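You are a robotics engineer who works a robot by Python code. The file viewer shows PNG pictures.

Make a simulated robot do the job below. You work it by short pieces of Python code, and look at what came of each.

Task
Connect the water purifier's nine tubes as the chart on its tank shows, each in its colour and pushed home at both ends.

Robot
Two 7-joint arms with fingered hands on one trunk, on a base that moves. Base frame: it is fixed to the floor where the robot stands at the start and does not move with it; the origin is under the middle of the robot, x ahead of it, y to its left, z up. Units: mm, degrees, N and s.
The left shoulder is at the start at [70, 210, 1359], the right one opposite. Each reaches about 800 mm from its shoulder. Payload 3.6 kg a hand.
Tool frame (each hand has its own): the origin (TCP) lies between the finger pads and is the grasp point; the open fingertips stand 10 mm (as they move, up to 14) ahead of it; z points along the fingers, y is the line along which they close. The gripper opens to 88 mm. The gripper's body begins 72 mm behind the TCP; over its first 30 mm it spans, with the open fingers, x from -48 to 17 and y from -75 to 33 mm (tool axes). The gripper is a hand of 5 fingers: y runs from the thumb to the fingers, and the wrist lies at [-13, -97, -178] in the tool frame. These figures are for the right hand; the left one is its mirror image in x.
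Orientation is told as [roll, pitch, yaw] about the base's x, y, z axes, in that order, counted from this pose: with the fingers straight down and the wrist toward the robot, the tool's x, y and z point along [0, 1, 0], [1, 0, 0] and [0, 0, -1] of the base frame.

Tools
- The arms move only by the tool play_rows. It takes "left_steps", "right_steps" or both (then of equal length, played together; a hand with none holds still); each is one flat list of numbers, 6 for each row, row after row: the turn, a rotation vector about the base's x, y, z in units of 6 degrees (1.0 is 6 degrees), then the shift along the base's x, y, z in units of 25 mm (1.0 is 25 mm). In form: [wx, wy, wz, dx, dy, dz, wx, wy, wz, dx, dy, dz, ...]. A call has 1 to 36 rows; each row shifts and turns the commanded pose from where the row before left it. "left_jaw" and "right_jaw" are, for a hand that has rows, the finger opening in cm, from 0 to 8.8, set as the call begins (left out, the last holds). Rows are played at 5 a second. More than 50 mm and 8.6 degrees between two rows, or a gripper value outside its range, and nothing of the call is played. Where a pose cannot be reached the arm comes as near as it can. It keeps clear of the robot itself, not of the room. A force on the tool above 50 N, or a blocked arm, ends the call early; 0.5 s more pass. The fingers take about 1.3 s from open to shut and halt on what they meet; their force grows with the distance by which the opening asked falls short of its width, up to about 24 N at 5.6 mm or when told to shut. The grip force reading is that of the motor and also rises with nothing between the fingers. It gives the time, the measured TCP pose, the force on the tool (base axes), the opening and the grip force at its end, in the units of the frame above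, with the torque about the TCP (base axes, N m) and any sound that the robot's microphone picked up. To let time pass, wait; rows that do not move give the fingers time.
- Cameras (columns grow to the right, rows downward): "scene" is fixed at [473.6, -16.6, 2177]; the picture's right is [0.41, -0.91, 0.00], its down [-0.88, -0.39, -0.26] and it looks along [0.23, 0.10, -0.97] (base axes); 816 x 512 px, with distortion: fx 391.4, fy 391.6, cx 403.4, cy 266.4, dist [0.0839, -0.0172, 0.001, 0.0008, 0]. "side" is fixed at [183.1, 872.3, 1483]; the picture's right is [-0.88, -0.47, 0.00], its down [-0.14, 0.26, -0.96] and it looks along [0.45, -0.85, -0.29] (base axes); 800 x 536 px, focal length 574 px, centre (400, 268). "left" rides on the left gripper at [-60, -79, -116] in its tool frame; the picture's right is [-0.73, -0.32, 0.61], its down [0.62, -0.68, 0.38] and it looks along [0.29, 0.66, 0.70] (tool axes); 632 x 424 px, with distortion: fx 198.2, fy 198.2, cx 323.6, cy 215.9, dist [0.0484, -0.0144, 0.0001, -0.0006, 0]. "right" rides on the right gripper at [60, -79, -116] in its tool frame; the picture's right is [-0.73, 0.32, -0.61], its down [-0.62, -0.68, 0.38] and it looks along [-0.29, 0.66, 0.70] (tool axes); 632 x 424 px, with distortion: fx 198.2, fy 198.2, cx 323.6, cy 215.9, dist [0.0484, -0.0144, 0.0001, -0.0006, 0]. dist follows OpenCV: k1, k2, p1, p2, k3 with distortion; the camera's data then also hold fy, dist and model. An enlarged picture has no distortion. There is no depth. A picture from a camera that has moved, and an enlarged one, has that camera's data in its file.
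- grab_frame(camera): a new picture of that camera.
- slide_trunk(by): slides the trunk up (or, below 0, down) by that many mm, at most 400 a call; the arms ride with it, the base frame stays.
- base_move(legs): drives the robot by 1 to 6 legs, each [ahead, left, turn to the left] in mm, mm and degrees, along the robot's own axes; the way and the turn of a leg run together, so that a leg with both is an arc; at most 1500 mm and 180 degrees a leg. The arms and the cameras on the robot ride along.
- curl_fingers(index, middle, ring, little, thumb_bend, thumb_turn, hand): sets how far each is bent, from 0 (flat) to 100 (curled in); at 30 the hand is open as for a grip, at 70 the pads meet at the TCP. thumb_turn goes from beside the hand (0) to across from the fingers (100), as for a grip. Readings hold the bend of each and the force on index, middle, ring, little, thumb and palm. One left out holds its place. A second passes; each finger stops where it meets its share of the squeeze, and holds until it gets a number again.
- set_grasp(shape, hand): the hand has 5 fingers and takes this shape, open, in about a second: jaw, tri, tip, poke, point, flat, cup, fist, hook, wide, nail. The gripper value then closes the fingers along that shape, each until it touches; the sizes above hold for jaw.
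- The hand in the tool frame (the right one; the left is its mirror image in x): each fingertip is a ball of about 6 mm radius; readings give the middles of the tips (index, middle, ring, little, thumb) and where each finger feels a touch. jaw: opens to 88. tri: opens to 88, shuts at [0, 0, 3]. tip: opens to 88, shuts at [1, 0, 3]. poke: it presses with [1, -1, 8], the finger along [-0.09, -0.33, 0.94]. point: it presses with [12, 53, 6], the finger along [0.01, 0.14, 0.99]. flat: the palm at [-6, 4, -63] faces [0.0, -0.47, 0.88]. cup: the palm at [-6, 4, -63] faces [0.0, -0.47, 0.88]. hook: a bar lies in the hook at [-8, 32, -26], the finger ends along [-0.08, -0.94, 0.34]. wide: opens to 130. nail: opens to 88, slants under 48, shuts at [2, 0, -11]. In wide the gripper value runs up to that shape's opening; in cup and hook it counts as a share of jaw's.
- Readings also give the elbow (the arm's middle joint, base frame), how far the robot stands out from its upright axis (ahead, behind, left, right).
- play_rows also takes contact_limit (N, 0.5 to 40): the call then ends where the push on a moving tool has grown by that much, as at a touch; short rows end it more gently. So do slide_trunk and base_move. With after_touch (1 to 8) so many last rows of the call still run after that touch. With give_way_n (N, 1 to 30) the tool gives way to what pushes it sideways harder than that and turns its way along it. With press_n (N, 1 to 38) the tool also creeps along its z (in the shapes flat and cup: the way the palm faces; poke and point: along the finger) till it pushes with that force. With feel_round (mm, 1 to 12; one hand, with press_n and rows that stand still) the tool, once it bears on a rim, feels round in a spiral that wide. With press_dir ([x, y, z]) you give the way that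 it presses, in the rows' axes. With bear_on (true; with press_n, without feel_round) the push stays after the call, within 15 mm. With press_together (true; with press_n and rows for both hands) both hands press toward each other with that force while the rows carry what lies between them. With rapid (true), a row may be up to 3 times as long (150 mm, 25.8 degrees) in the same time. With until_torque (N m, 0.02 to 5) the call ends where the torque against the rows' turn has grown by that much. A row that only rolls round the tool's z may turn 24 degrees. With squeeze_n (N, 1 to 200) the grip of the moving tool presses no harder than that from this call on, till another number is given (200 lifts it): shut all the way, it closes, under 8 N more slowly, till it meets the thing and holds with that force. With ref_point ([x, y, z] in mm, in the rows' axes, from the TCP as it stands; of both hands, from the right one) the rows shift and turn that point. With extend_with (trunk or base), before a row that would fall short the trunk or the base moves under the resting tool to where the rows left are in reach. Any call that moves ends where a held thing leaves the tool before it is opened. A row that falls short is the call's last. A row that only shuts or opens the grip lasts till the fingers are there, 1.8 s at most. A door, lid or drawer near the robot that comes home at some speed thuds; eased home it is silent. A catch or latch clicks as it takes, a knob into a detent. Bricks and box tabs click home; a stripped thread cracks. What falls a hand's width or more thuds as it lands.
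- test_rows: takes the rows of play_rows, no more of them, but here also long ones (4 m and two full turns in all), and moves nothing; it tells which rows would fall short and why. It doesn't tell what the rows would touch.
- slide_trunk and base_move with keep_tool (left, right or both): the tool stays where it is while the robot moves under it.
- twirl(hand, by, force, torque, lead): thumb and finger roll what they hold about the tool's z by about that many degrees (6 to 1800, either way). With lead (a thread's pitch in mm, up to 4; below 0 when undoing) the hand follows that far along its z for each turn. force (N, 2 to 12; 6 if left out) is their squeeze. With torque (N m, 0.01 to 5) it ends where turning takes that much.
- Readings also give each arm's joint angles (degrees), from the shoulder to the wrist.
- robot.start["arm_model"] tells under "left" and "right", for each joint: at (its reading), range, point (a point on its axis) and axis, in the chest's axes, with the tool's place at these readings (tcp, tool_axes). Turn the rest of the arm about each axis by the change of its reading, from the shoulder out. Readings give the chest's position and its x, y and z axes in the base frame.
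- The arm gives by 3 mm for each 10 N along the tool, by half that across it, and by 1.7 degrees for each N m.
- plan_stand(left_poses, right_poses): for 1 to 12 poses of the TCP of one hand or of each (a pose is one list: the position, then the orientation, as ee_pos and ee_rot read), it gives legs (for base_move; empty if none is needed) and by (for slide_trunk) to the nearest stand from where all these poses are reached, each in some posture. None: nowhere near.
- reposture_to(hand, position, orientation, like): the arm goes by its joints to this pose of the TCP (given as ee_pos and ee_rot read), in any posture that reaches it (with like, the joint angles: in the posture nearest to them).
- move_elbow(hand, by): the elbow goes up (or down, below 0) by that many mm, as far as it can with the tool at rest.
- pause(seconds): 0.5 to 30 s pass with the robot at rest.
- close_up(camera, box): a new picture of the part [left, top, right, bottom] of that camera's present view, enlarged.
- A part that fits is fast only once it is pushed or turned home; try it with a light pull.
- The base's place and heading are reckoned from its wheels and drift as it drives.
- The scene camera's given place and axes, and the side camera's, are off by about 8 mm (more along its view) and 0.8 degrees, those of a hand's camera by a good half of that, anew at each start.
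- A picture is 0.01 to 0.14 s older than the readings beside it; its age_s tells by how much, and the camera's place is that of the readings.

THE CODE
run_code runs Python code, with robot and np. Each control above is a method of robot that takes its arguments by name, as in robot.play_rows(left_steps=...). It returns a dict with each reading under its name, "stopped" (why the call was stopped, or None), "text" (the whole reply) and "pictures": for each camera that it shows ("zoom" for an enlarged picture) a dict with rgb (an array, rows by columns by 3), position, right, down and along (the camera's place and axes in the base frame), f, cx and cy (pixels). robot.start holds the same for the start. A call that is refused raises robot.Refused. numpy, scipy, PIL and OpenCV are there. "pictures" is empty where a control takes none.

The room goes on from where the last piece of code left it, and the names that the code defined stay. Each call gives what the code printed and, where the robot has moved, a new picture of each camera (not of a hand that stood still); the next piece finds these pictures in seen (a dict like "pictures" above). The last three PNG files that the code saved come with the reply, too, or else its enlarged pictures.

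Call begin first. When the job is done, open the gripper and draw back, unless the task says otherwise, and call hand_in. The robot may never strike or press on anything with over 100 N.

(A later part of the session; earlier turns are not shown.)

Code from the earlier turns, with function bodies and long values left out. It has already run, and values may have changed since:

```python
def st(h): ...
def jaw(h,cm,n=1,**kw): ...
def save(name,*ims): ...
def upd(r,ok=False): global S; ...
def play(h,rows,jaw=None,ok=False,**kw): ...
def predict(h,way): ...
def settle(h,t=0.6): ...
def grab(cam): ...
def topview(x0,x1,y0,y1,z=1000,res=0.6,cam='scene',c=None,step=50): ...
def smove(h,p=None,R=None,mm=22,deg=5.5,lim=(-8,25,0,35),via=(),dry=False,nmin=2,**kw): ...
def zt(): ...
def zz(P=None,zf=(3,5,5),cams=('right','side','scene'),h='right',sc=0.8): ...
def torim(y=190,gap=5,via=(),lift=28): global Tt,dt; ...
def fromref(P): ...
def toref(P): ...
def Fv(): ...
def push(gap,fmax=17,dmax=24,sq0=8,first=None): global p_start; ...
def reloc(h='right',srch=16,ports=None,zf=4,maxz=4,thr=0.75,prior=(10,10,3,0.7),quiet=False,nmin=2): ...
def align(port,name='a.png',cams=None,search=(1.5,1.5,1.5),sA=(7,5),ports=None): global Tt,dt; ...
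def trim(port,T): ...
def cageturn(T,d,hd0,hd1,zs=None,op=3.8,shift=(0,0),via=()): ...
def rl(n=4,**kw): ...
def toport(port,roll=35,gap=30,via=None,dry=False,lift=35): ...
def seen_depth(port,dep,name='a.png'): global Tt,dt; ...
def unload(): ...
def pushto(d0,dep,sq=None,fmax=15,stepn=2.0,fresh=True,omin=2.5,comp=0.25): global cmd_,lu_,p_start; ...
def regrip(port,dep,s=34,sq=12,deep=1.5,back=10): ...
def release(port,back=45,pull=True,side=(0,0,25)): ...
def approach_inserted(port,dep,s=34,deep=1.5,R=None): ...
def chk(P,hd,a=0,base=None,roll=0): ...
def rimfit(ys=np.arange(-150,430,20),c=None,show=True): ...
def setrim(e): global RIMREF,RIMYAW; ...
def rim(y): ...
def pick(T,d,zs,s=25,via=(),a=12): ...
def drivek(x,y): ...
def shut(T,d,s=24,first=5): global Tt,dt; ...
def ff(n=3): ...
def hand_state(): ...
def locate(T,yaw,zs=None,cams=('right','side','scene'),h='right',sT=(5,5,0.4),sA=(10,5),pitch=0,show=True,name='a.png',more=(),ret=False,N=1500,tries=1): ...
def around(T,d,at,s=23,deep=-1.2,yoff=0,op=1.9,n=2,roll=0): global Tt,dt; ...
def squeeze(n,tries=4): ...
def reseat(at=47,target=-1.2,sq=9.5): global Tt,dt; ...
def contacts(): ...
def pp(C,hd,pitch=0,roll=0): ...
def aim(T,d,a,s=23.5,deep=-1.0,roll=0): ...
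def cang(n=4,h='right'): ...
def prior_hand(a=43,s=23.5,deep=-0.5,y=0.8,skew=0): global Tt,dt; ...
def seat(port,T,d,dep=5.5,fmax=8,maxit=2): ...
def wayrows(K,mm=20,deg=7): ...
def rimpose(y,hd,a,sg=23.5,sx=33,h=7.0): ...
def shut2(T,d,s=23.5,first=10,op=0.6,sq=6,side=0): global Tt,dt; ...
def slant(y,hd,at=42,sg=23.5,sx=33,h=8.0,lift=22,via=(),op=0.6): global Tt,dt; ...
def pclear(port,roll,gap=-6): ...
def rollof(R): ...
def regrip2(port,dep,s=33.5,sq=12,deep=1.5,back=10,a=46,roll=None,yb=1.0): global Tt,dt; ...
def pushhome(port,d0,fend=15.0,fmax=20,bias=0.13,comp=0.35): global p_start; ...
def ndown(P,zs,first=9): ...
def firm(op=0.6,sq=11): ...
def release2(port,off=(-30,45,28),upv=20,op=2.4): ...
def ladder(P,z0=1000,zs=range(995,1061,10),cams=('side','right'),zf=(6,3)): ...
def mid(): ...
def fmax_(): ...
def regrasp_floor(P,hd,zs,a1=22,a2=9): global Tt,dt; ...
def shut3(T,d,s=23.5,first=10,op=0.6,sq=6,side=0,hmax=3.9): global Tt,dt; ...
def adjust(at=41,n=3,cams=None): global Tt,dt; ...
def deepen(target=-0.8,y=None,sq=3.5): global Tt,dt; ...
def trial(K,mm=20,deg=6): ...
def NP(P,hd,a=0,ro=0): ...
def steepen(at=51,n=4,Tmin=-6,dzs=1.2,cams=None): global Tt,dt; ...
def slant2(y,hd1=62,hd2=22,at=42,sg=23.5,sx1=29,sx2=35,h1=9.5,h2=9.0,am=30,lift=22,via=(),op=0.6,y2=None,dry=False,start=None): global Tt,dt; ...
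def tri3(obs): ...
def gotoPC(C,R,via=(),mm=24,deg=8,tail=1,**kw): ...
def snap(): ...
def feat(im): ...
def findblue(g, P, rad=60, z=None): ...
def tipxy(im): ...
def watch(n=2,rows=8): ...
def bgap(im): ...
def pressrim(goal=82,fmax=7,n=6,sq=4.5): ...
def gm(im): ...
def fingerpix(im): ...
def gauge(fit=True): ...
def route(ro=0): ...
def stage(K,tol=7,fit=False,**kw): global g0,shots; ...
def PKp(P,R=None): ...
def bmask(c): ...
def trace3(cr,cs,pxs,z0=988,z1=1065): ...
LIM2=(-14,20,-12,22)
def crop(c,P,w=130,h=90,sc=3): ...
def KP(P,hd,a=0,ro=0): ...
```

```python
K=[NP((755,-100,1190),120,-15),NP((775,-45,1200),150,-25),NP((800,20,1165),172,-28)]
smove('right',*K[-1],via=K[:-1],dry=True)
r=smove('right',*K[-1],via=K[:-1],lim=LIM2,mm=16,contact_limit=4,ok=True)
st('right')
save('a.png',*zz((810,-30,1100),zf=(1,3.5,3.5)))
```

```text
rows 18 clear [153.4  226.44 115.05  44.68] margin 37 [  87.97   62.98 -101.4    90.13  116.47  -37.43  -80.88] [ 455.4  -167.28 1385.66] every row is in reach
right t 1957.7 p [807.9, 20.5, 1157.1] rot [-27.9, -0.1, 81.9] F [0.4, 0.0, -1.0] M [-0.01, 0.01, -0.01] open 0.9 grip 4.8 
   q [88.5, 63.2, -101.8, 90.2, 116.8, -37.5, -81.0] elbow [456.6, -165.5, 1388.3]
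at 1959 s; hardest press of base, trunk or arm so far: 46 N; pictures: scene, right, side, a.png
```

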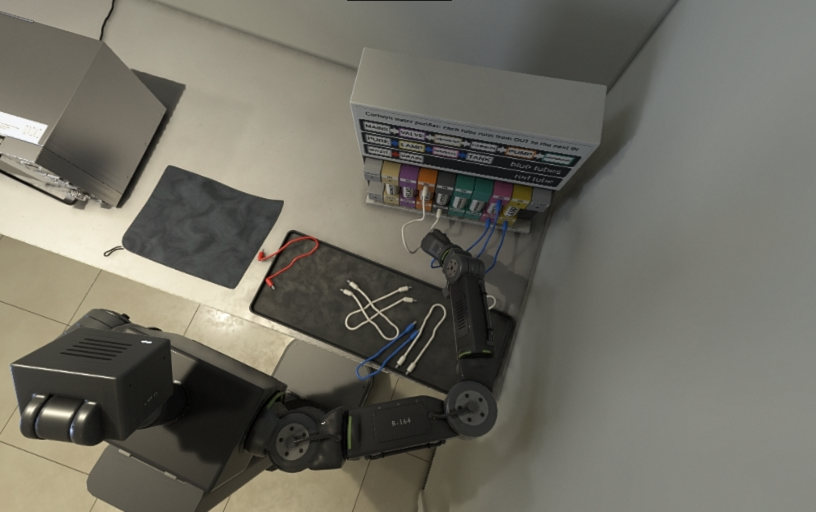

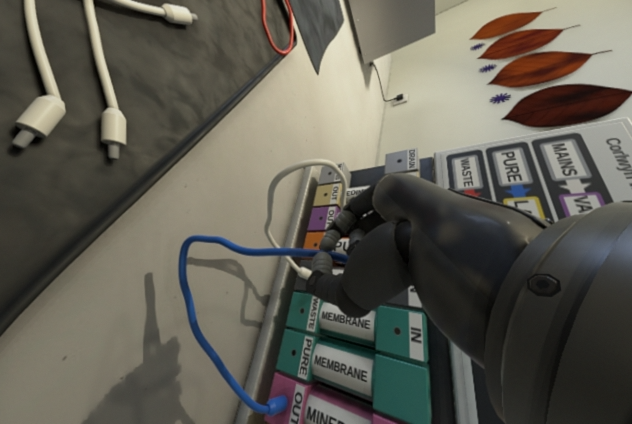

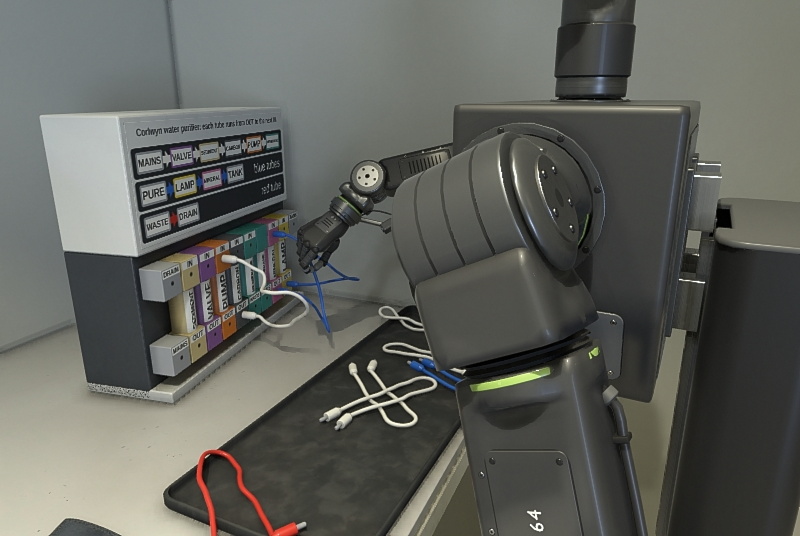

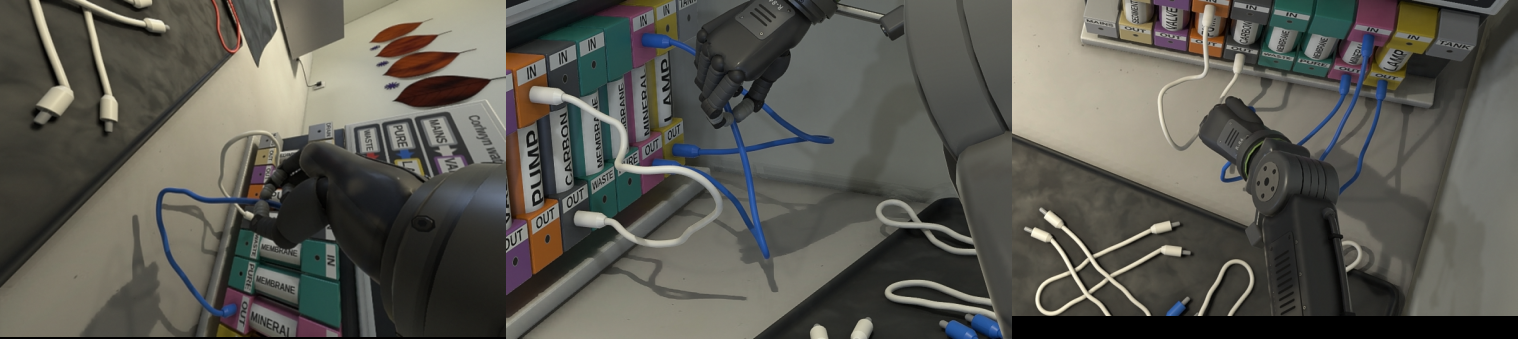

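```python
for hd,a in ((200,-25),(215,-25),(230,-25),(215,-12)):
    print(hd,a,end=' '); smove('right',*NP((812,15,1002),hd,a),via=[NP((800,20,1165),(hd+172)/2,-28),NP((800,25,1140),hd,-28),NP((805,20,1070),hd,(a-28)/2)],dry=True)
```

```text
200 -25 rows 14 clear [  4.23  72.27 114.68  76.49] margin 16 [  65.17   37.16  -91.67   38.69  139.14  -64.68 -139.48] [ 528.19  -70.51 1286.08] every row is in reach
215 -25 rows 17 clear [  4.23  72.27 105.6   76.5 ] margin 1 [  70.02   25.1  -118.65   17.36  163.    -80.   -159.11] [ 557.84  -15.68 1285.25] right hand would fall short: row 16 (row 16: joint 5, 6 at its end (1 is at the shoulder); short by 6.0 mm and 0.0 degrees; the last pose is in reach with the trunk moved by -50.0 mm; with extend_with the robot looks for a place from which the rows are in reach)
230 -25 rows 19 clear [ 4.23 72.27 76.44 76.54] margin 1 [  74.69   26.79 -126.72   26.61  163.    -80.   -167.53] [ 560.89  -26.22 1305.08] right hand would fall short: row 12, 15, 17 (row 12: joint 5, 6 at its end (1 is at the shoulder); short by 11.0 mm and 4.0 degrees; no clear posture reaches the last pose from here; it does with the base 100.0 mm ahead and 0.0 to the left; it does with the tool turned by [-17.0, -21.0, -13.0] degrees about the base axes; with extend_with the robot looks for a place from which the rows are in reach)
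215 -12 rows 17 clear [ 4.44 78.4  71.59 76.5 ] margin 1 [  74.3    23.09 -129.27   21.1   163.    -80.   -148.01] [ 566.61   -8.42 1300.51] right hand would fall short: row 15, 16 (row 15: joint 5, 6 at its end (1 is at the shoulder); short by 22.0 mm and 3.0 degrees; no clear posture reaches the last pose from here; it does with the base 100.0 mm ahead and 0.0 to the left; it does with the tool turned by [-24.0, -17.0, -6.0] degrees about the base axes; with extend_with the robot looks for a place from which the rows are in reach)
at 1960 s; hardest press of base, trunk or arm so far: 46 N; pictures: scene, side
```

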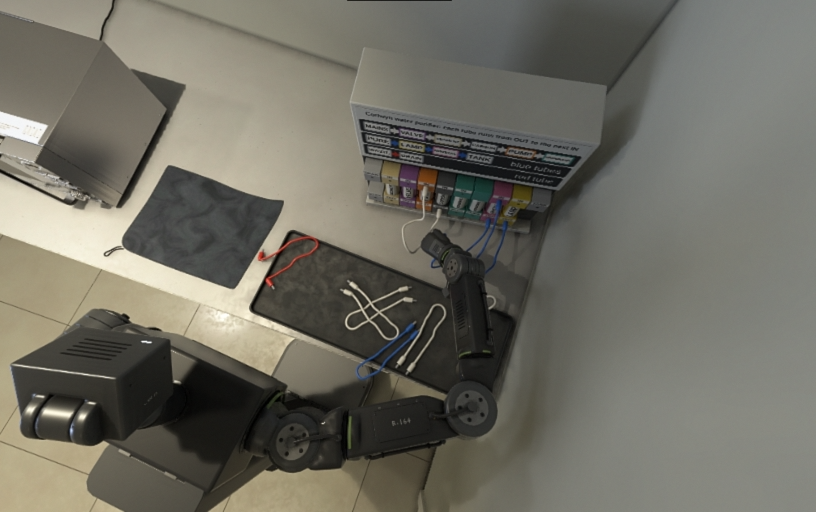

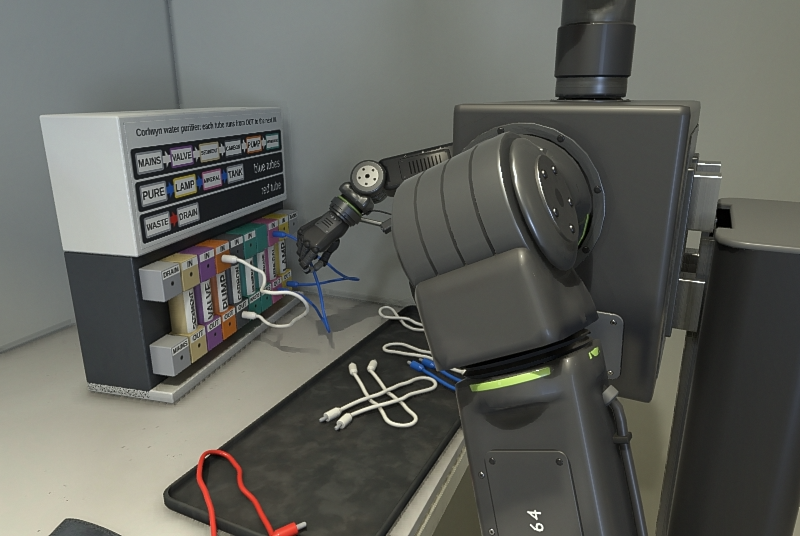

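```python
r=smove('right',*NP((805,20,1085),205,-27),via=[NP((795,25,1165),195,-28),NP((797,28,1145),208,-28)],lim=LIM2,mm=16,contact_limit=4,ok=True)
st('right')
save('a.png',*zz((810,-20,1050),zf=(1,4,4)))
```

```text
right t 1964.5 p [809.8, 22.8, 1077.4] rot [-27.1, 0.1, 115.1] F [0.5, -0.2, 1.0] M [0.0, -0.03, 0.02] open 0.9 grip 4.8 
   q [75.0, 47.9, -95.1, 58.2, 137.7, -65.4, -133.1] elbow [510.5, -111.6, 1340.1]
at 1965 s; hardest press of base, trunk or arm so far: 46 N; pictures: scene, right, side, a.png
```

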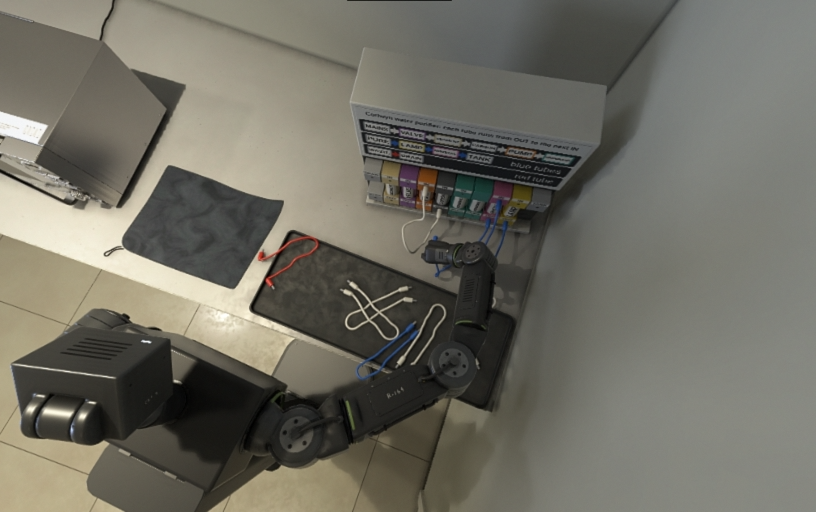

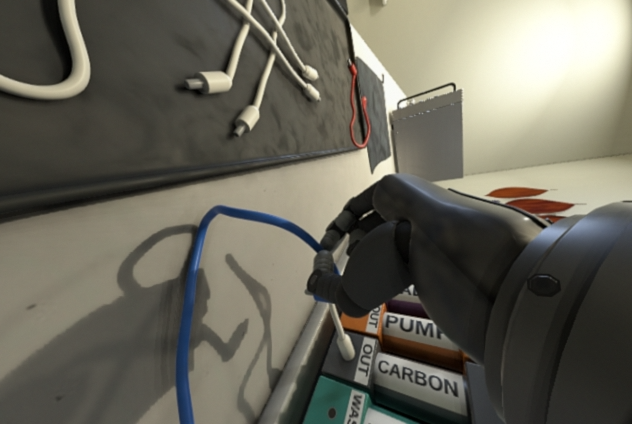

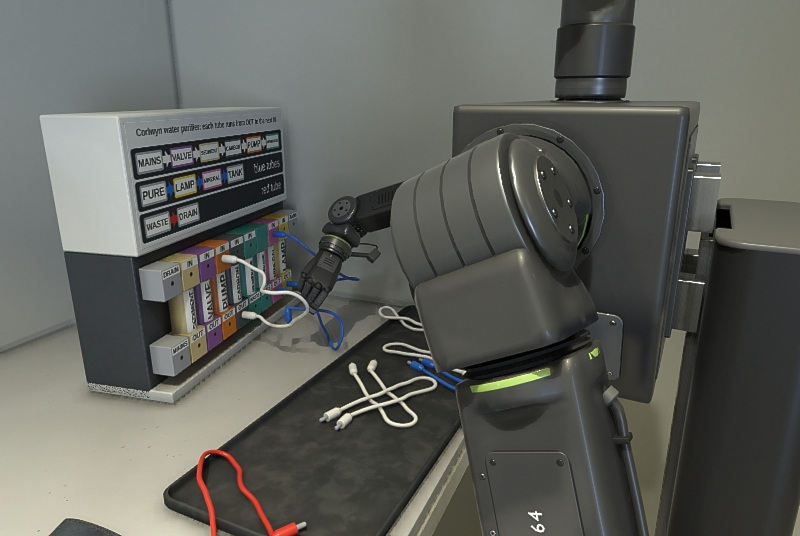

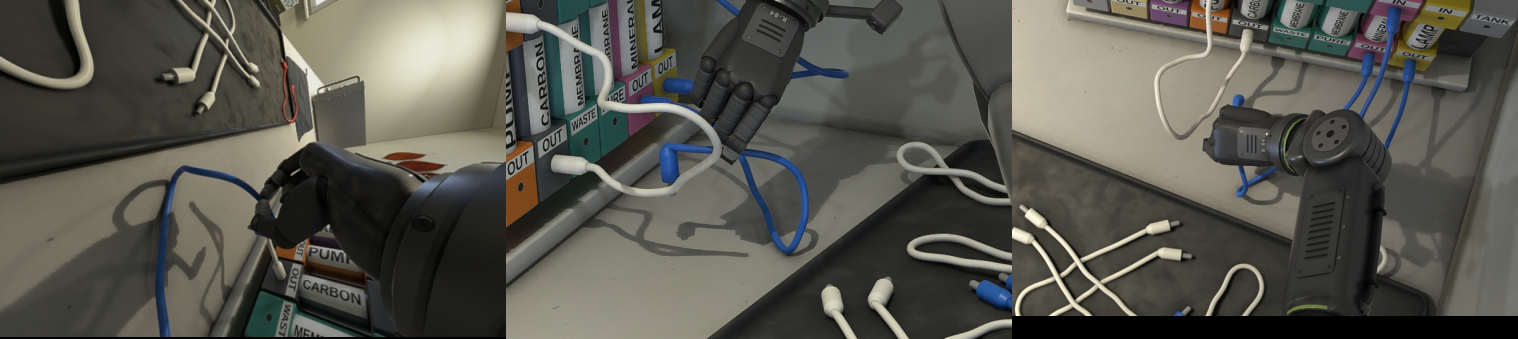

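```python
r=smove('right',*NP((800,5,1006),203,-22),via=[NP((818,28,1050),205,-27),NP((815,24,1030),204,-25),NP((806,12,1012),203,-23)],lim=LIM2,mm=10,contact_limit=3,ok=True)
st('right')
save('a.png',*zz((810,-20,1010),zf=(1,5,5)))
```

```text
right t 1971.1 p [803.4, 8.5, 995.3] rot [-22.4, 0.1, 113.2] F [-0.7, -0.4, -0.4] M [0.0, 0.02, 0.03] open 0.4 grip 5.2 
   q [65.8, 38.5, -92.2, 39.0, 137.4, -69.0, -139.9] elbow [525.2, -72.7, 1291.2]
at 1971 s; hardest press of base, trunk or arm so far: 46 N; pictures: scene, right, side, a.png
```

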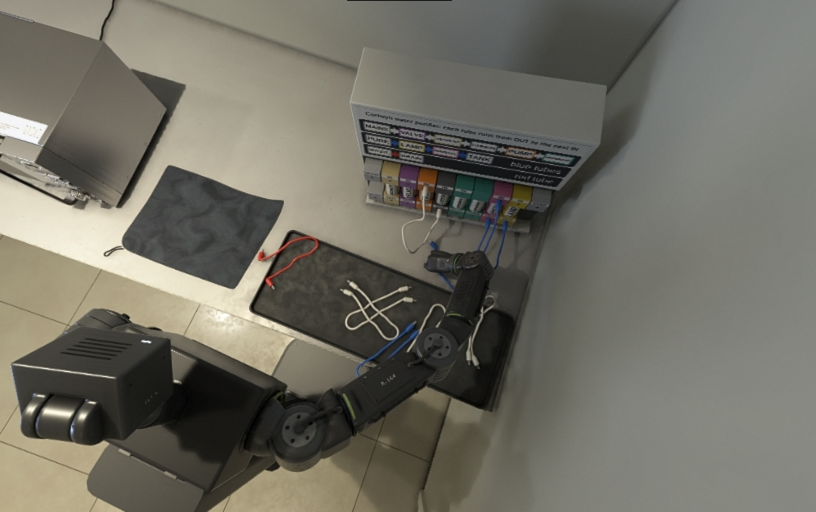

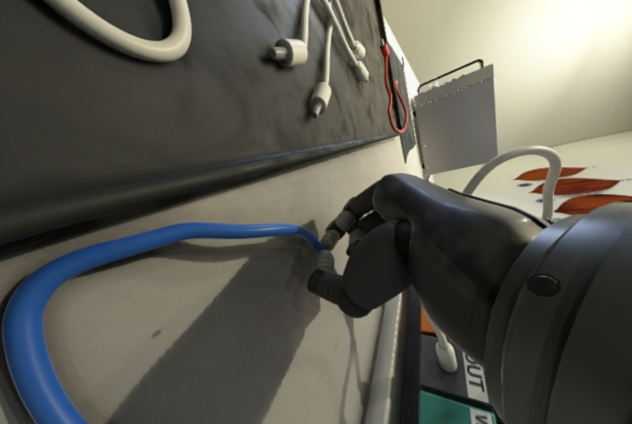

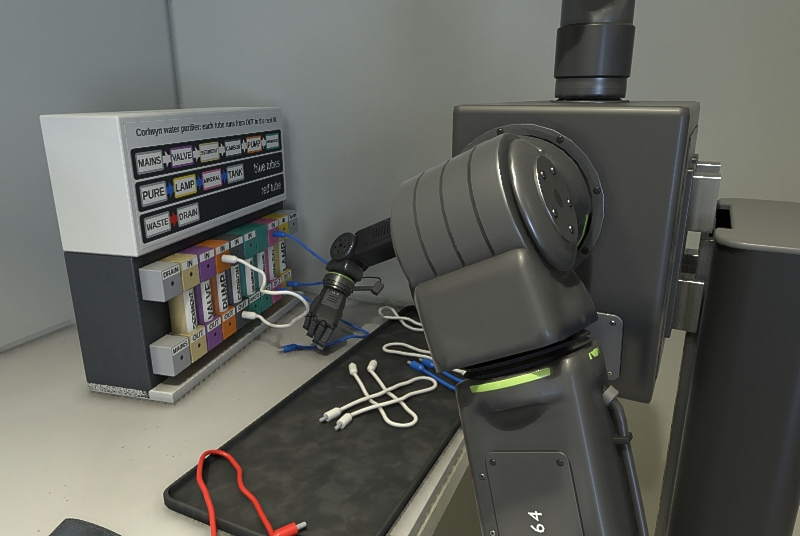

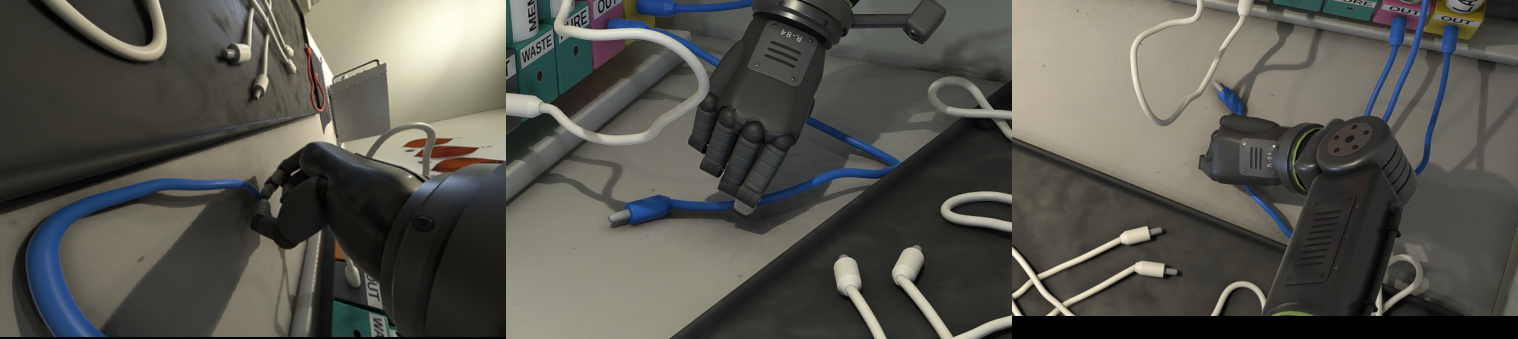

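```python
r=smove('right',*NP((785,-18,1001),204,-22),lim=LIM2,mm=10,contact_limit=3,ok=True)
jaw('right',1.6,2); jaw('right',3.0,3)
r=smove('right',*NP((780,-20,1075),195,-24),via=[NP((785,-18,1035),204,-22)],lim=LIM2,mm=12,contact_limit=3,ok=True)
st('right')
save('a.png',*zz((810,-20,1010),zf=(1,5,5)))
```

```text
right t 1979.3 p [785.3, -18.2, 1063.1] rot [-23.7, 0.1, 104.7] F [-0.2, 0.1, -0.1] M [0.0, -0.02, 0.0] open 29.2 grip 0.0 
   q [73.3, 55.6, -95.4, 65.0, 136.4, -59.2, -125.2] elbow [478.1, -142.5, 1339.3]
at 1980 s; hardest press of base, trunk or arm so far: 46 N; pictures: scene, right, side, a.png
```

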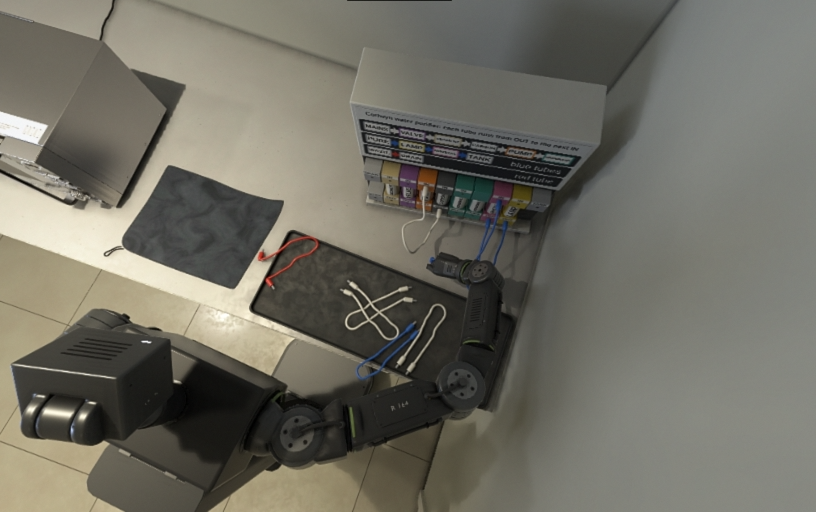

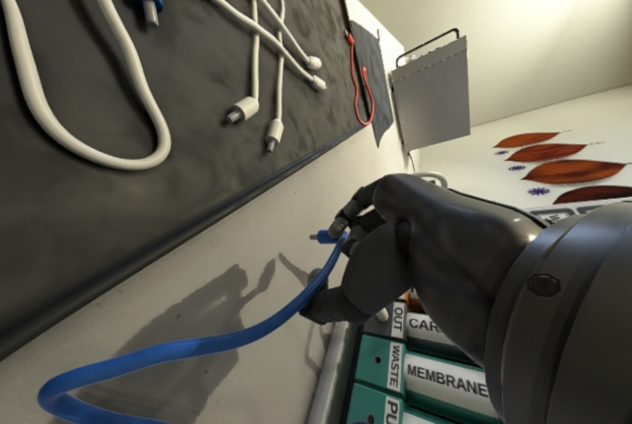

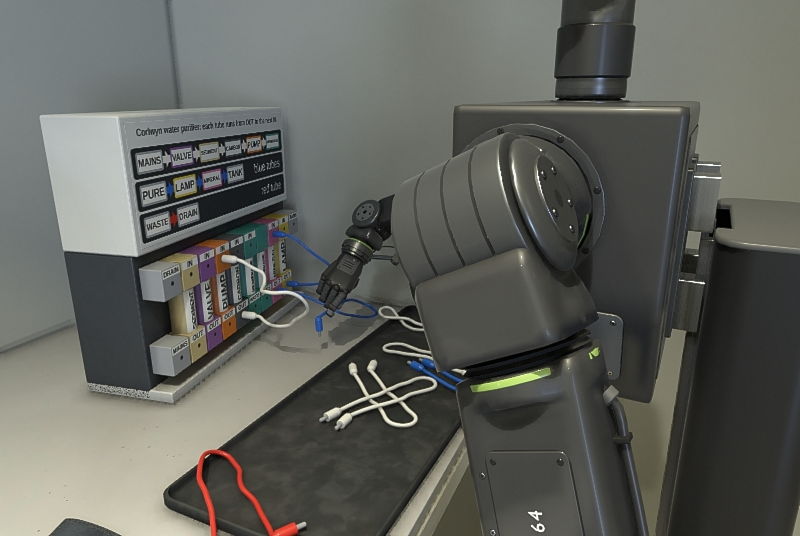

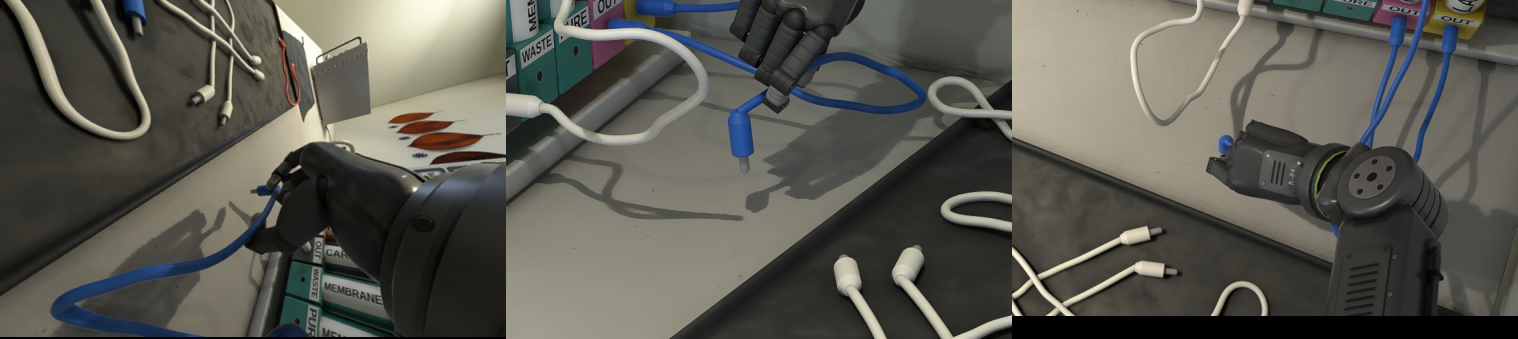

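```python
r=smove('right',*NP((778,-30,1005),195,-22),via=[NP((780,0,1050),195,-24),NP((780,-8,1025),195,-24)],lim=LIM2,mm=10,contact_limit=3,ok=True)
st('right'); im=zz((800,-10,1000),zf=(1,5,5))
jaw('right',6.0,5)
save('a.png',*im); save('b.png',*zz((800,-10,1000),zf=(1,5,5)))
```

```text
right t 1985.8 p [784.6, -26.2, 996.1] rot [-22.3, -0.4, 104.8] F [0.5, -0.5, -0.4] M [-0.04, -0.02, -0.01] open 30.0 grip 0.2 
   q [64.2, 48.3, -91.7, 50.5, 138.5, -61.5, -134.3] elbow [493.3, -112.6, 1300.7]
at 1987 s; hardest press of base, trunk or arm so far: 46 N; pictures: scene, right, side, a.png, b.png
```

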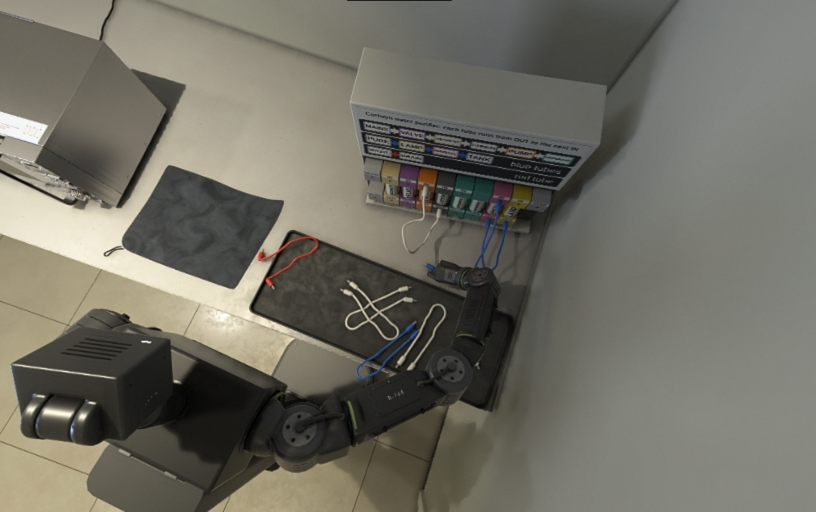

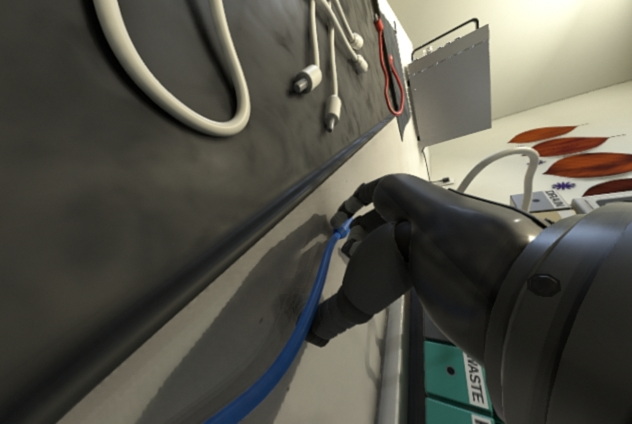

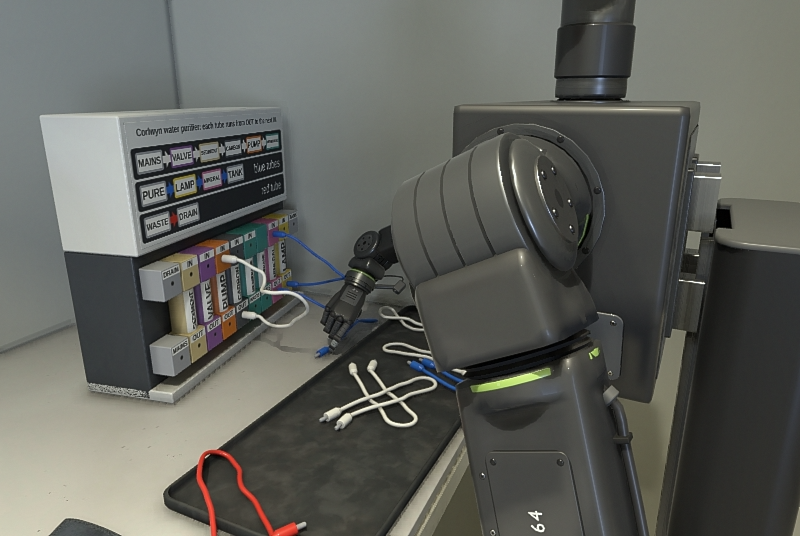

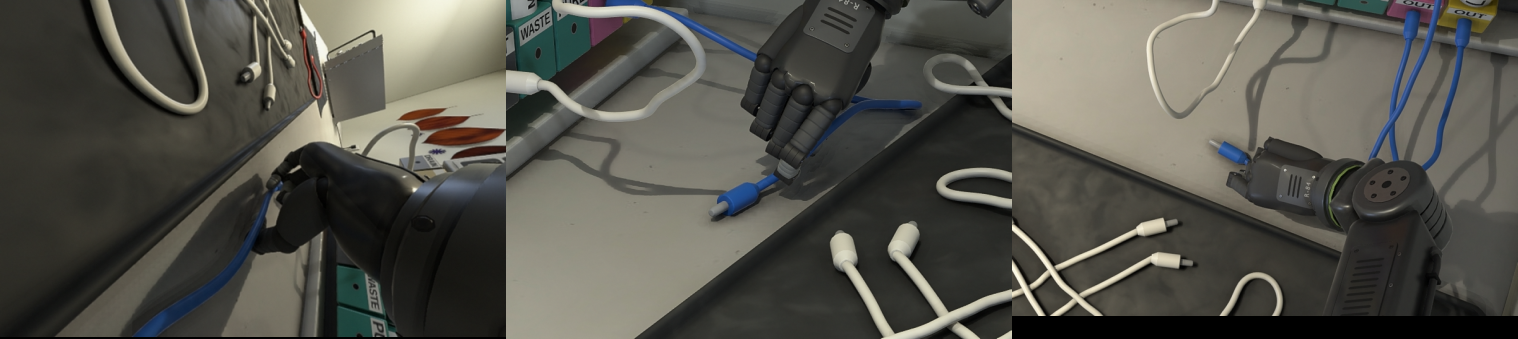

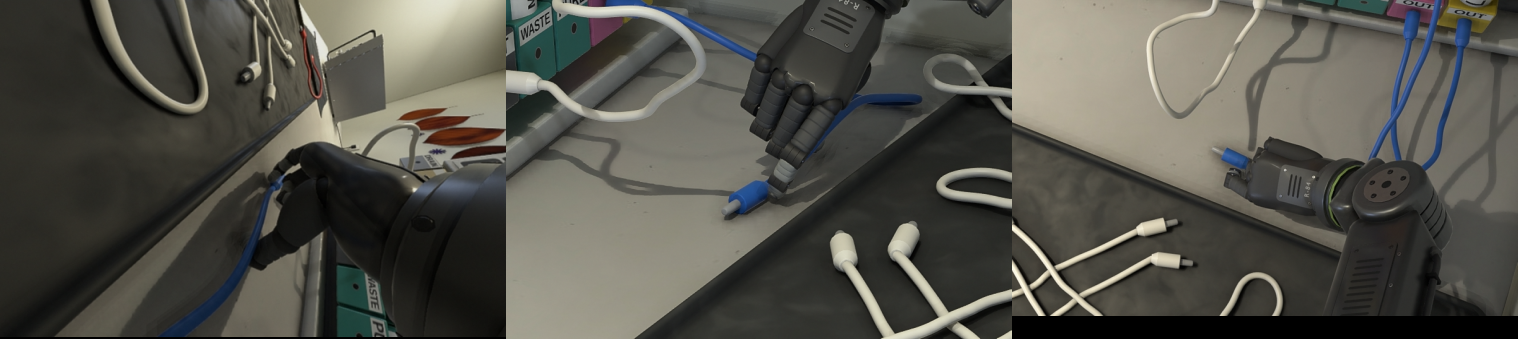

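```python
play('right',[[0,0,0,0,0,4/25]]+[[0]*6]*4,8.8,contact_limit=4,ok=True)
im=zz((800,-10,1000),zf=(1,5,5))
play('right',[[0,0,0,3/25,0,8/25]]*3+[[0]*6]*2,contact_limit=3,ok=True)
st('right')
save('a.png',*im); save('b.png',*zz((800,-10,1000),zf=(1,5,5)))
```

```text
right t 1991.2 p [795.0, -27.8, 1024.0] rot [-22.2, -0.3, 104.9] F [-0.3, 1.0, 0.2] M [0.02, 0.02, 0.03] open 77.8 grip 0.1 
   q [68.8, 49.0, -94.7, 51.7, 139.4, -62.7, -132.0] elbow [497.1, -118.2, 1316.0]
at 1992 s; hardest press of base, trunk or arm so far: 46 N; pictures: scene, right, side, a.png, b.png
```

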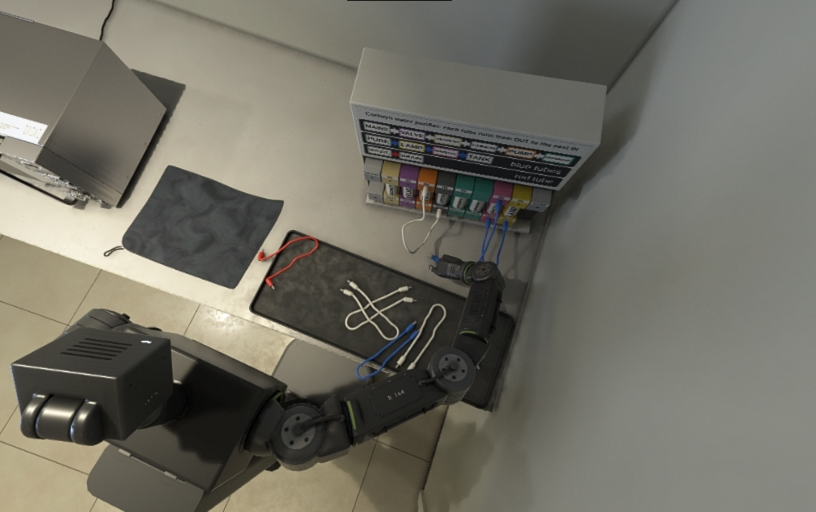

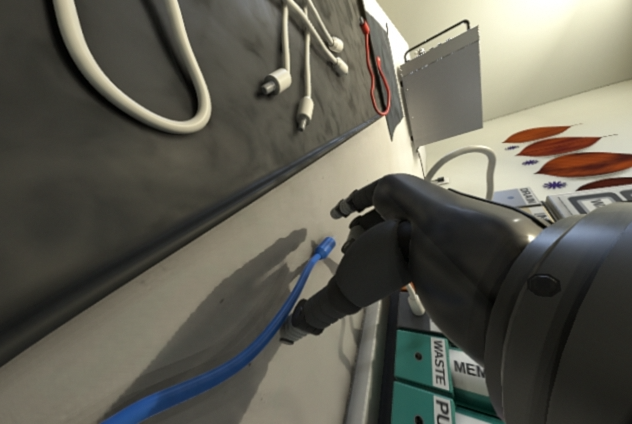

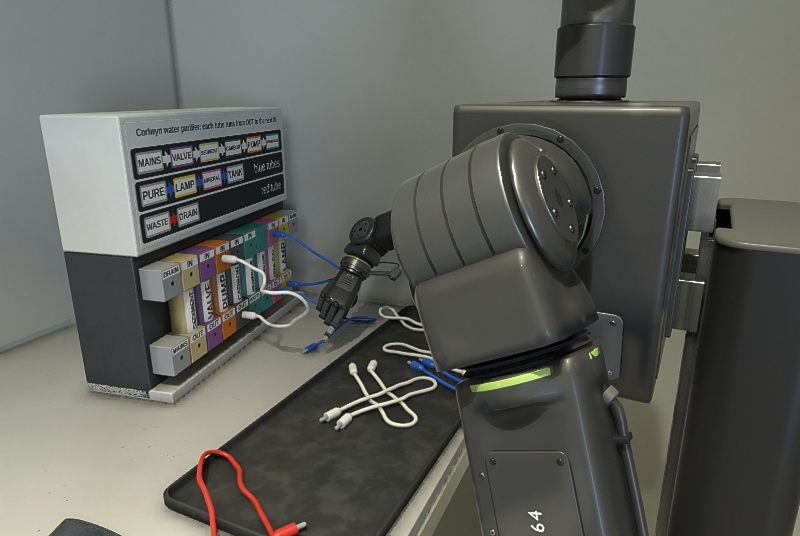

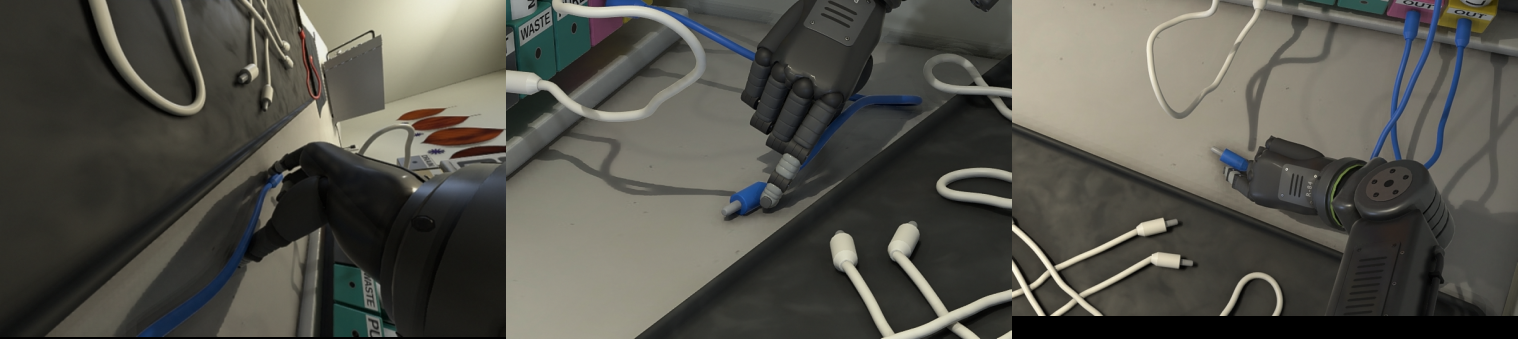

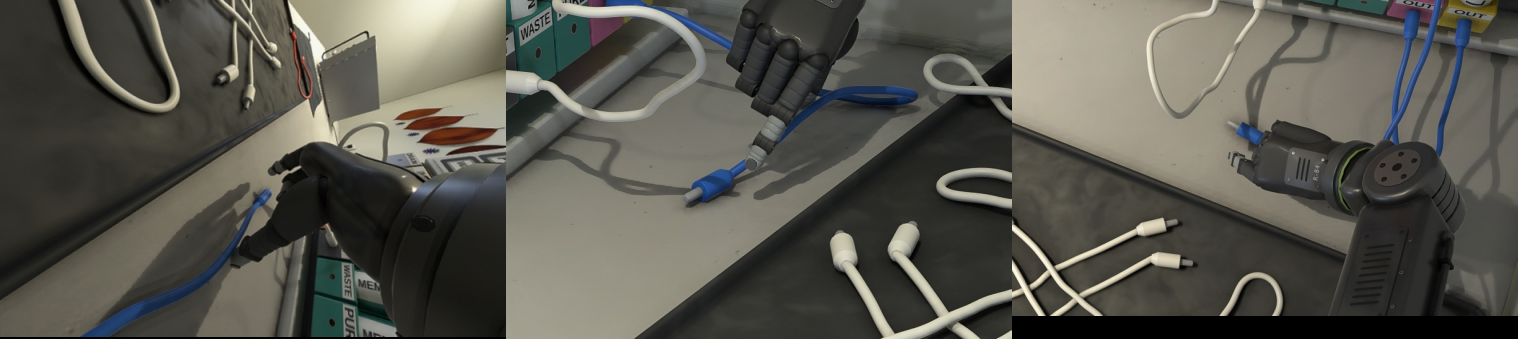

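```python
play('right',[[0,0,0,2/25,0,8/25]]*5+[[0]*6]*2,contact_limit=3,ok=True)
im=zz((800,-10,1000),zf=(1,5,5))
r=smove('right',*NP((770,-30,1120),90,5),via=[NP((785,-25,1110),170,-18)],lim=LIM2,mm=16,deg=6,contact_limit=3,ok=True)
upd(robot.set_grasp(shape='tri',hand='right')); jaw('right',2.0,4)
st('right'); g=grab('right')
save('a.png',*im); save('b.png',topview(700,920,-160,120,z=996,res=0.4,cam='right',c=g),topview(700,920,-160,120,z=996,res=0.4))
```

```text
right t 2005.9 p [771.8, -30.2, 1107.6] rot [5.1, 0.0, 0.2] F [0.7, 0.3, 0.1] M [-0.02, 0.01, 0.0] open 20.1 grip 0.1 
   q [96.3, 67.6, -118.5, 100.8, 61.5, -35.6, 51.3] elbow [429.9, -174.4, 1397.5]
at 2006 s; hardest press of base, trunk or arm so far: 46 N; pictures: scene, right, side, a.png, b.png
```

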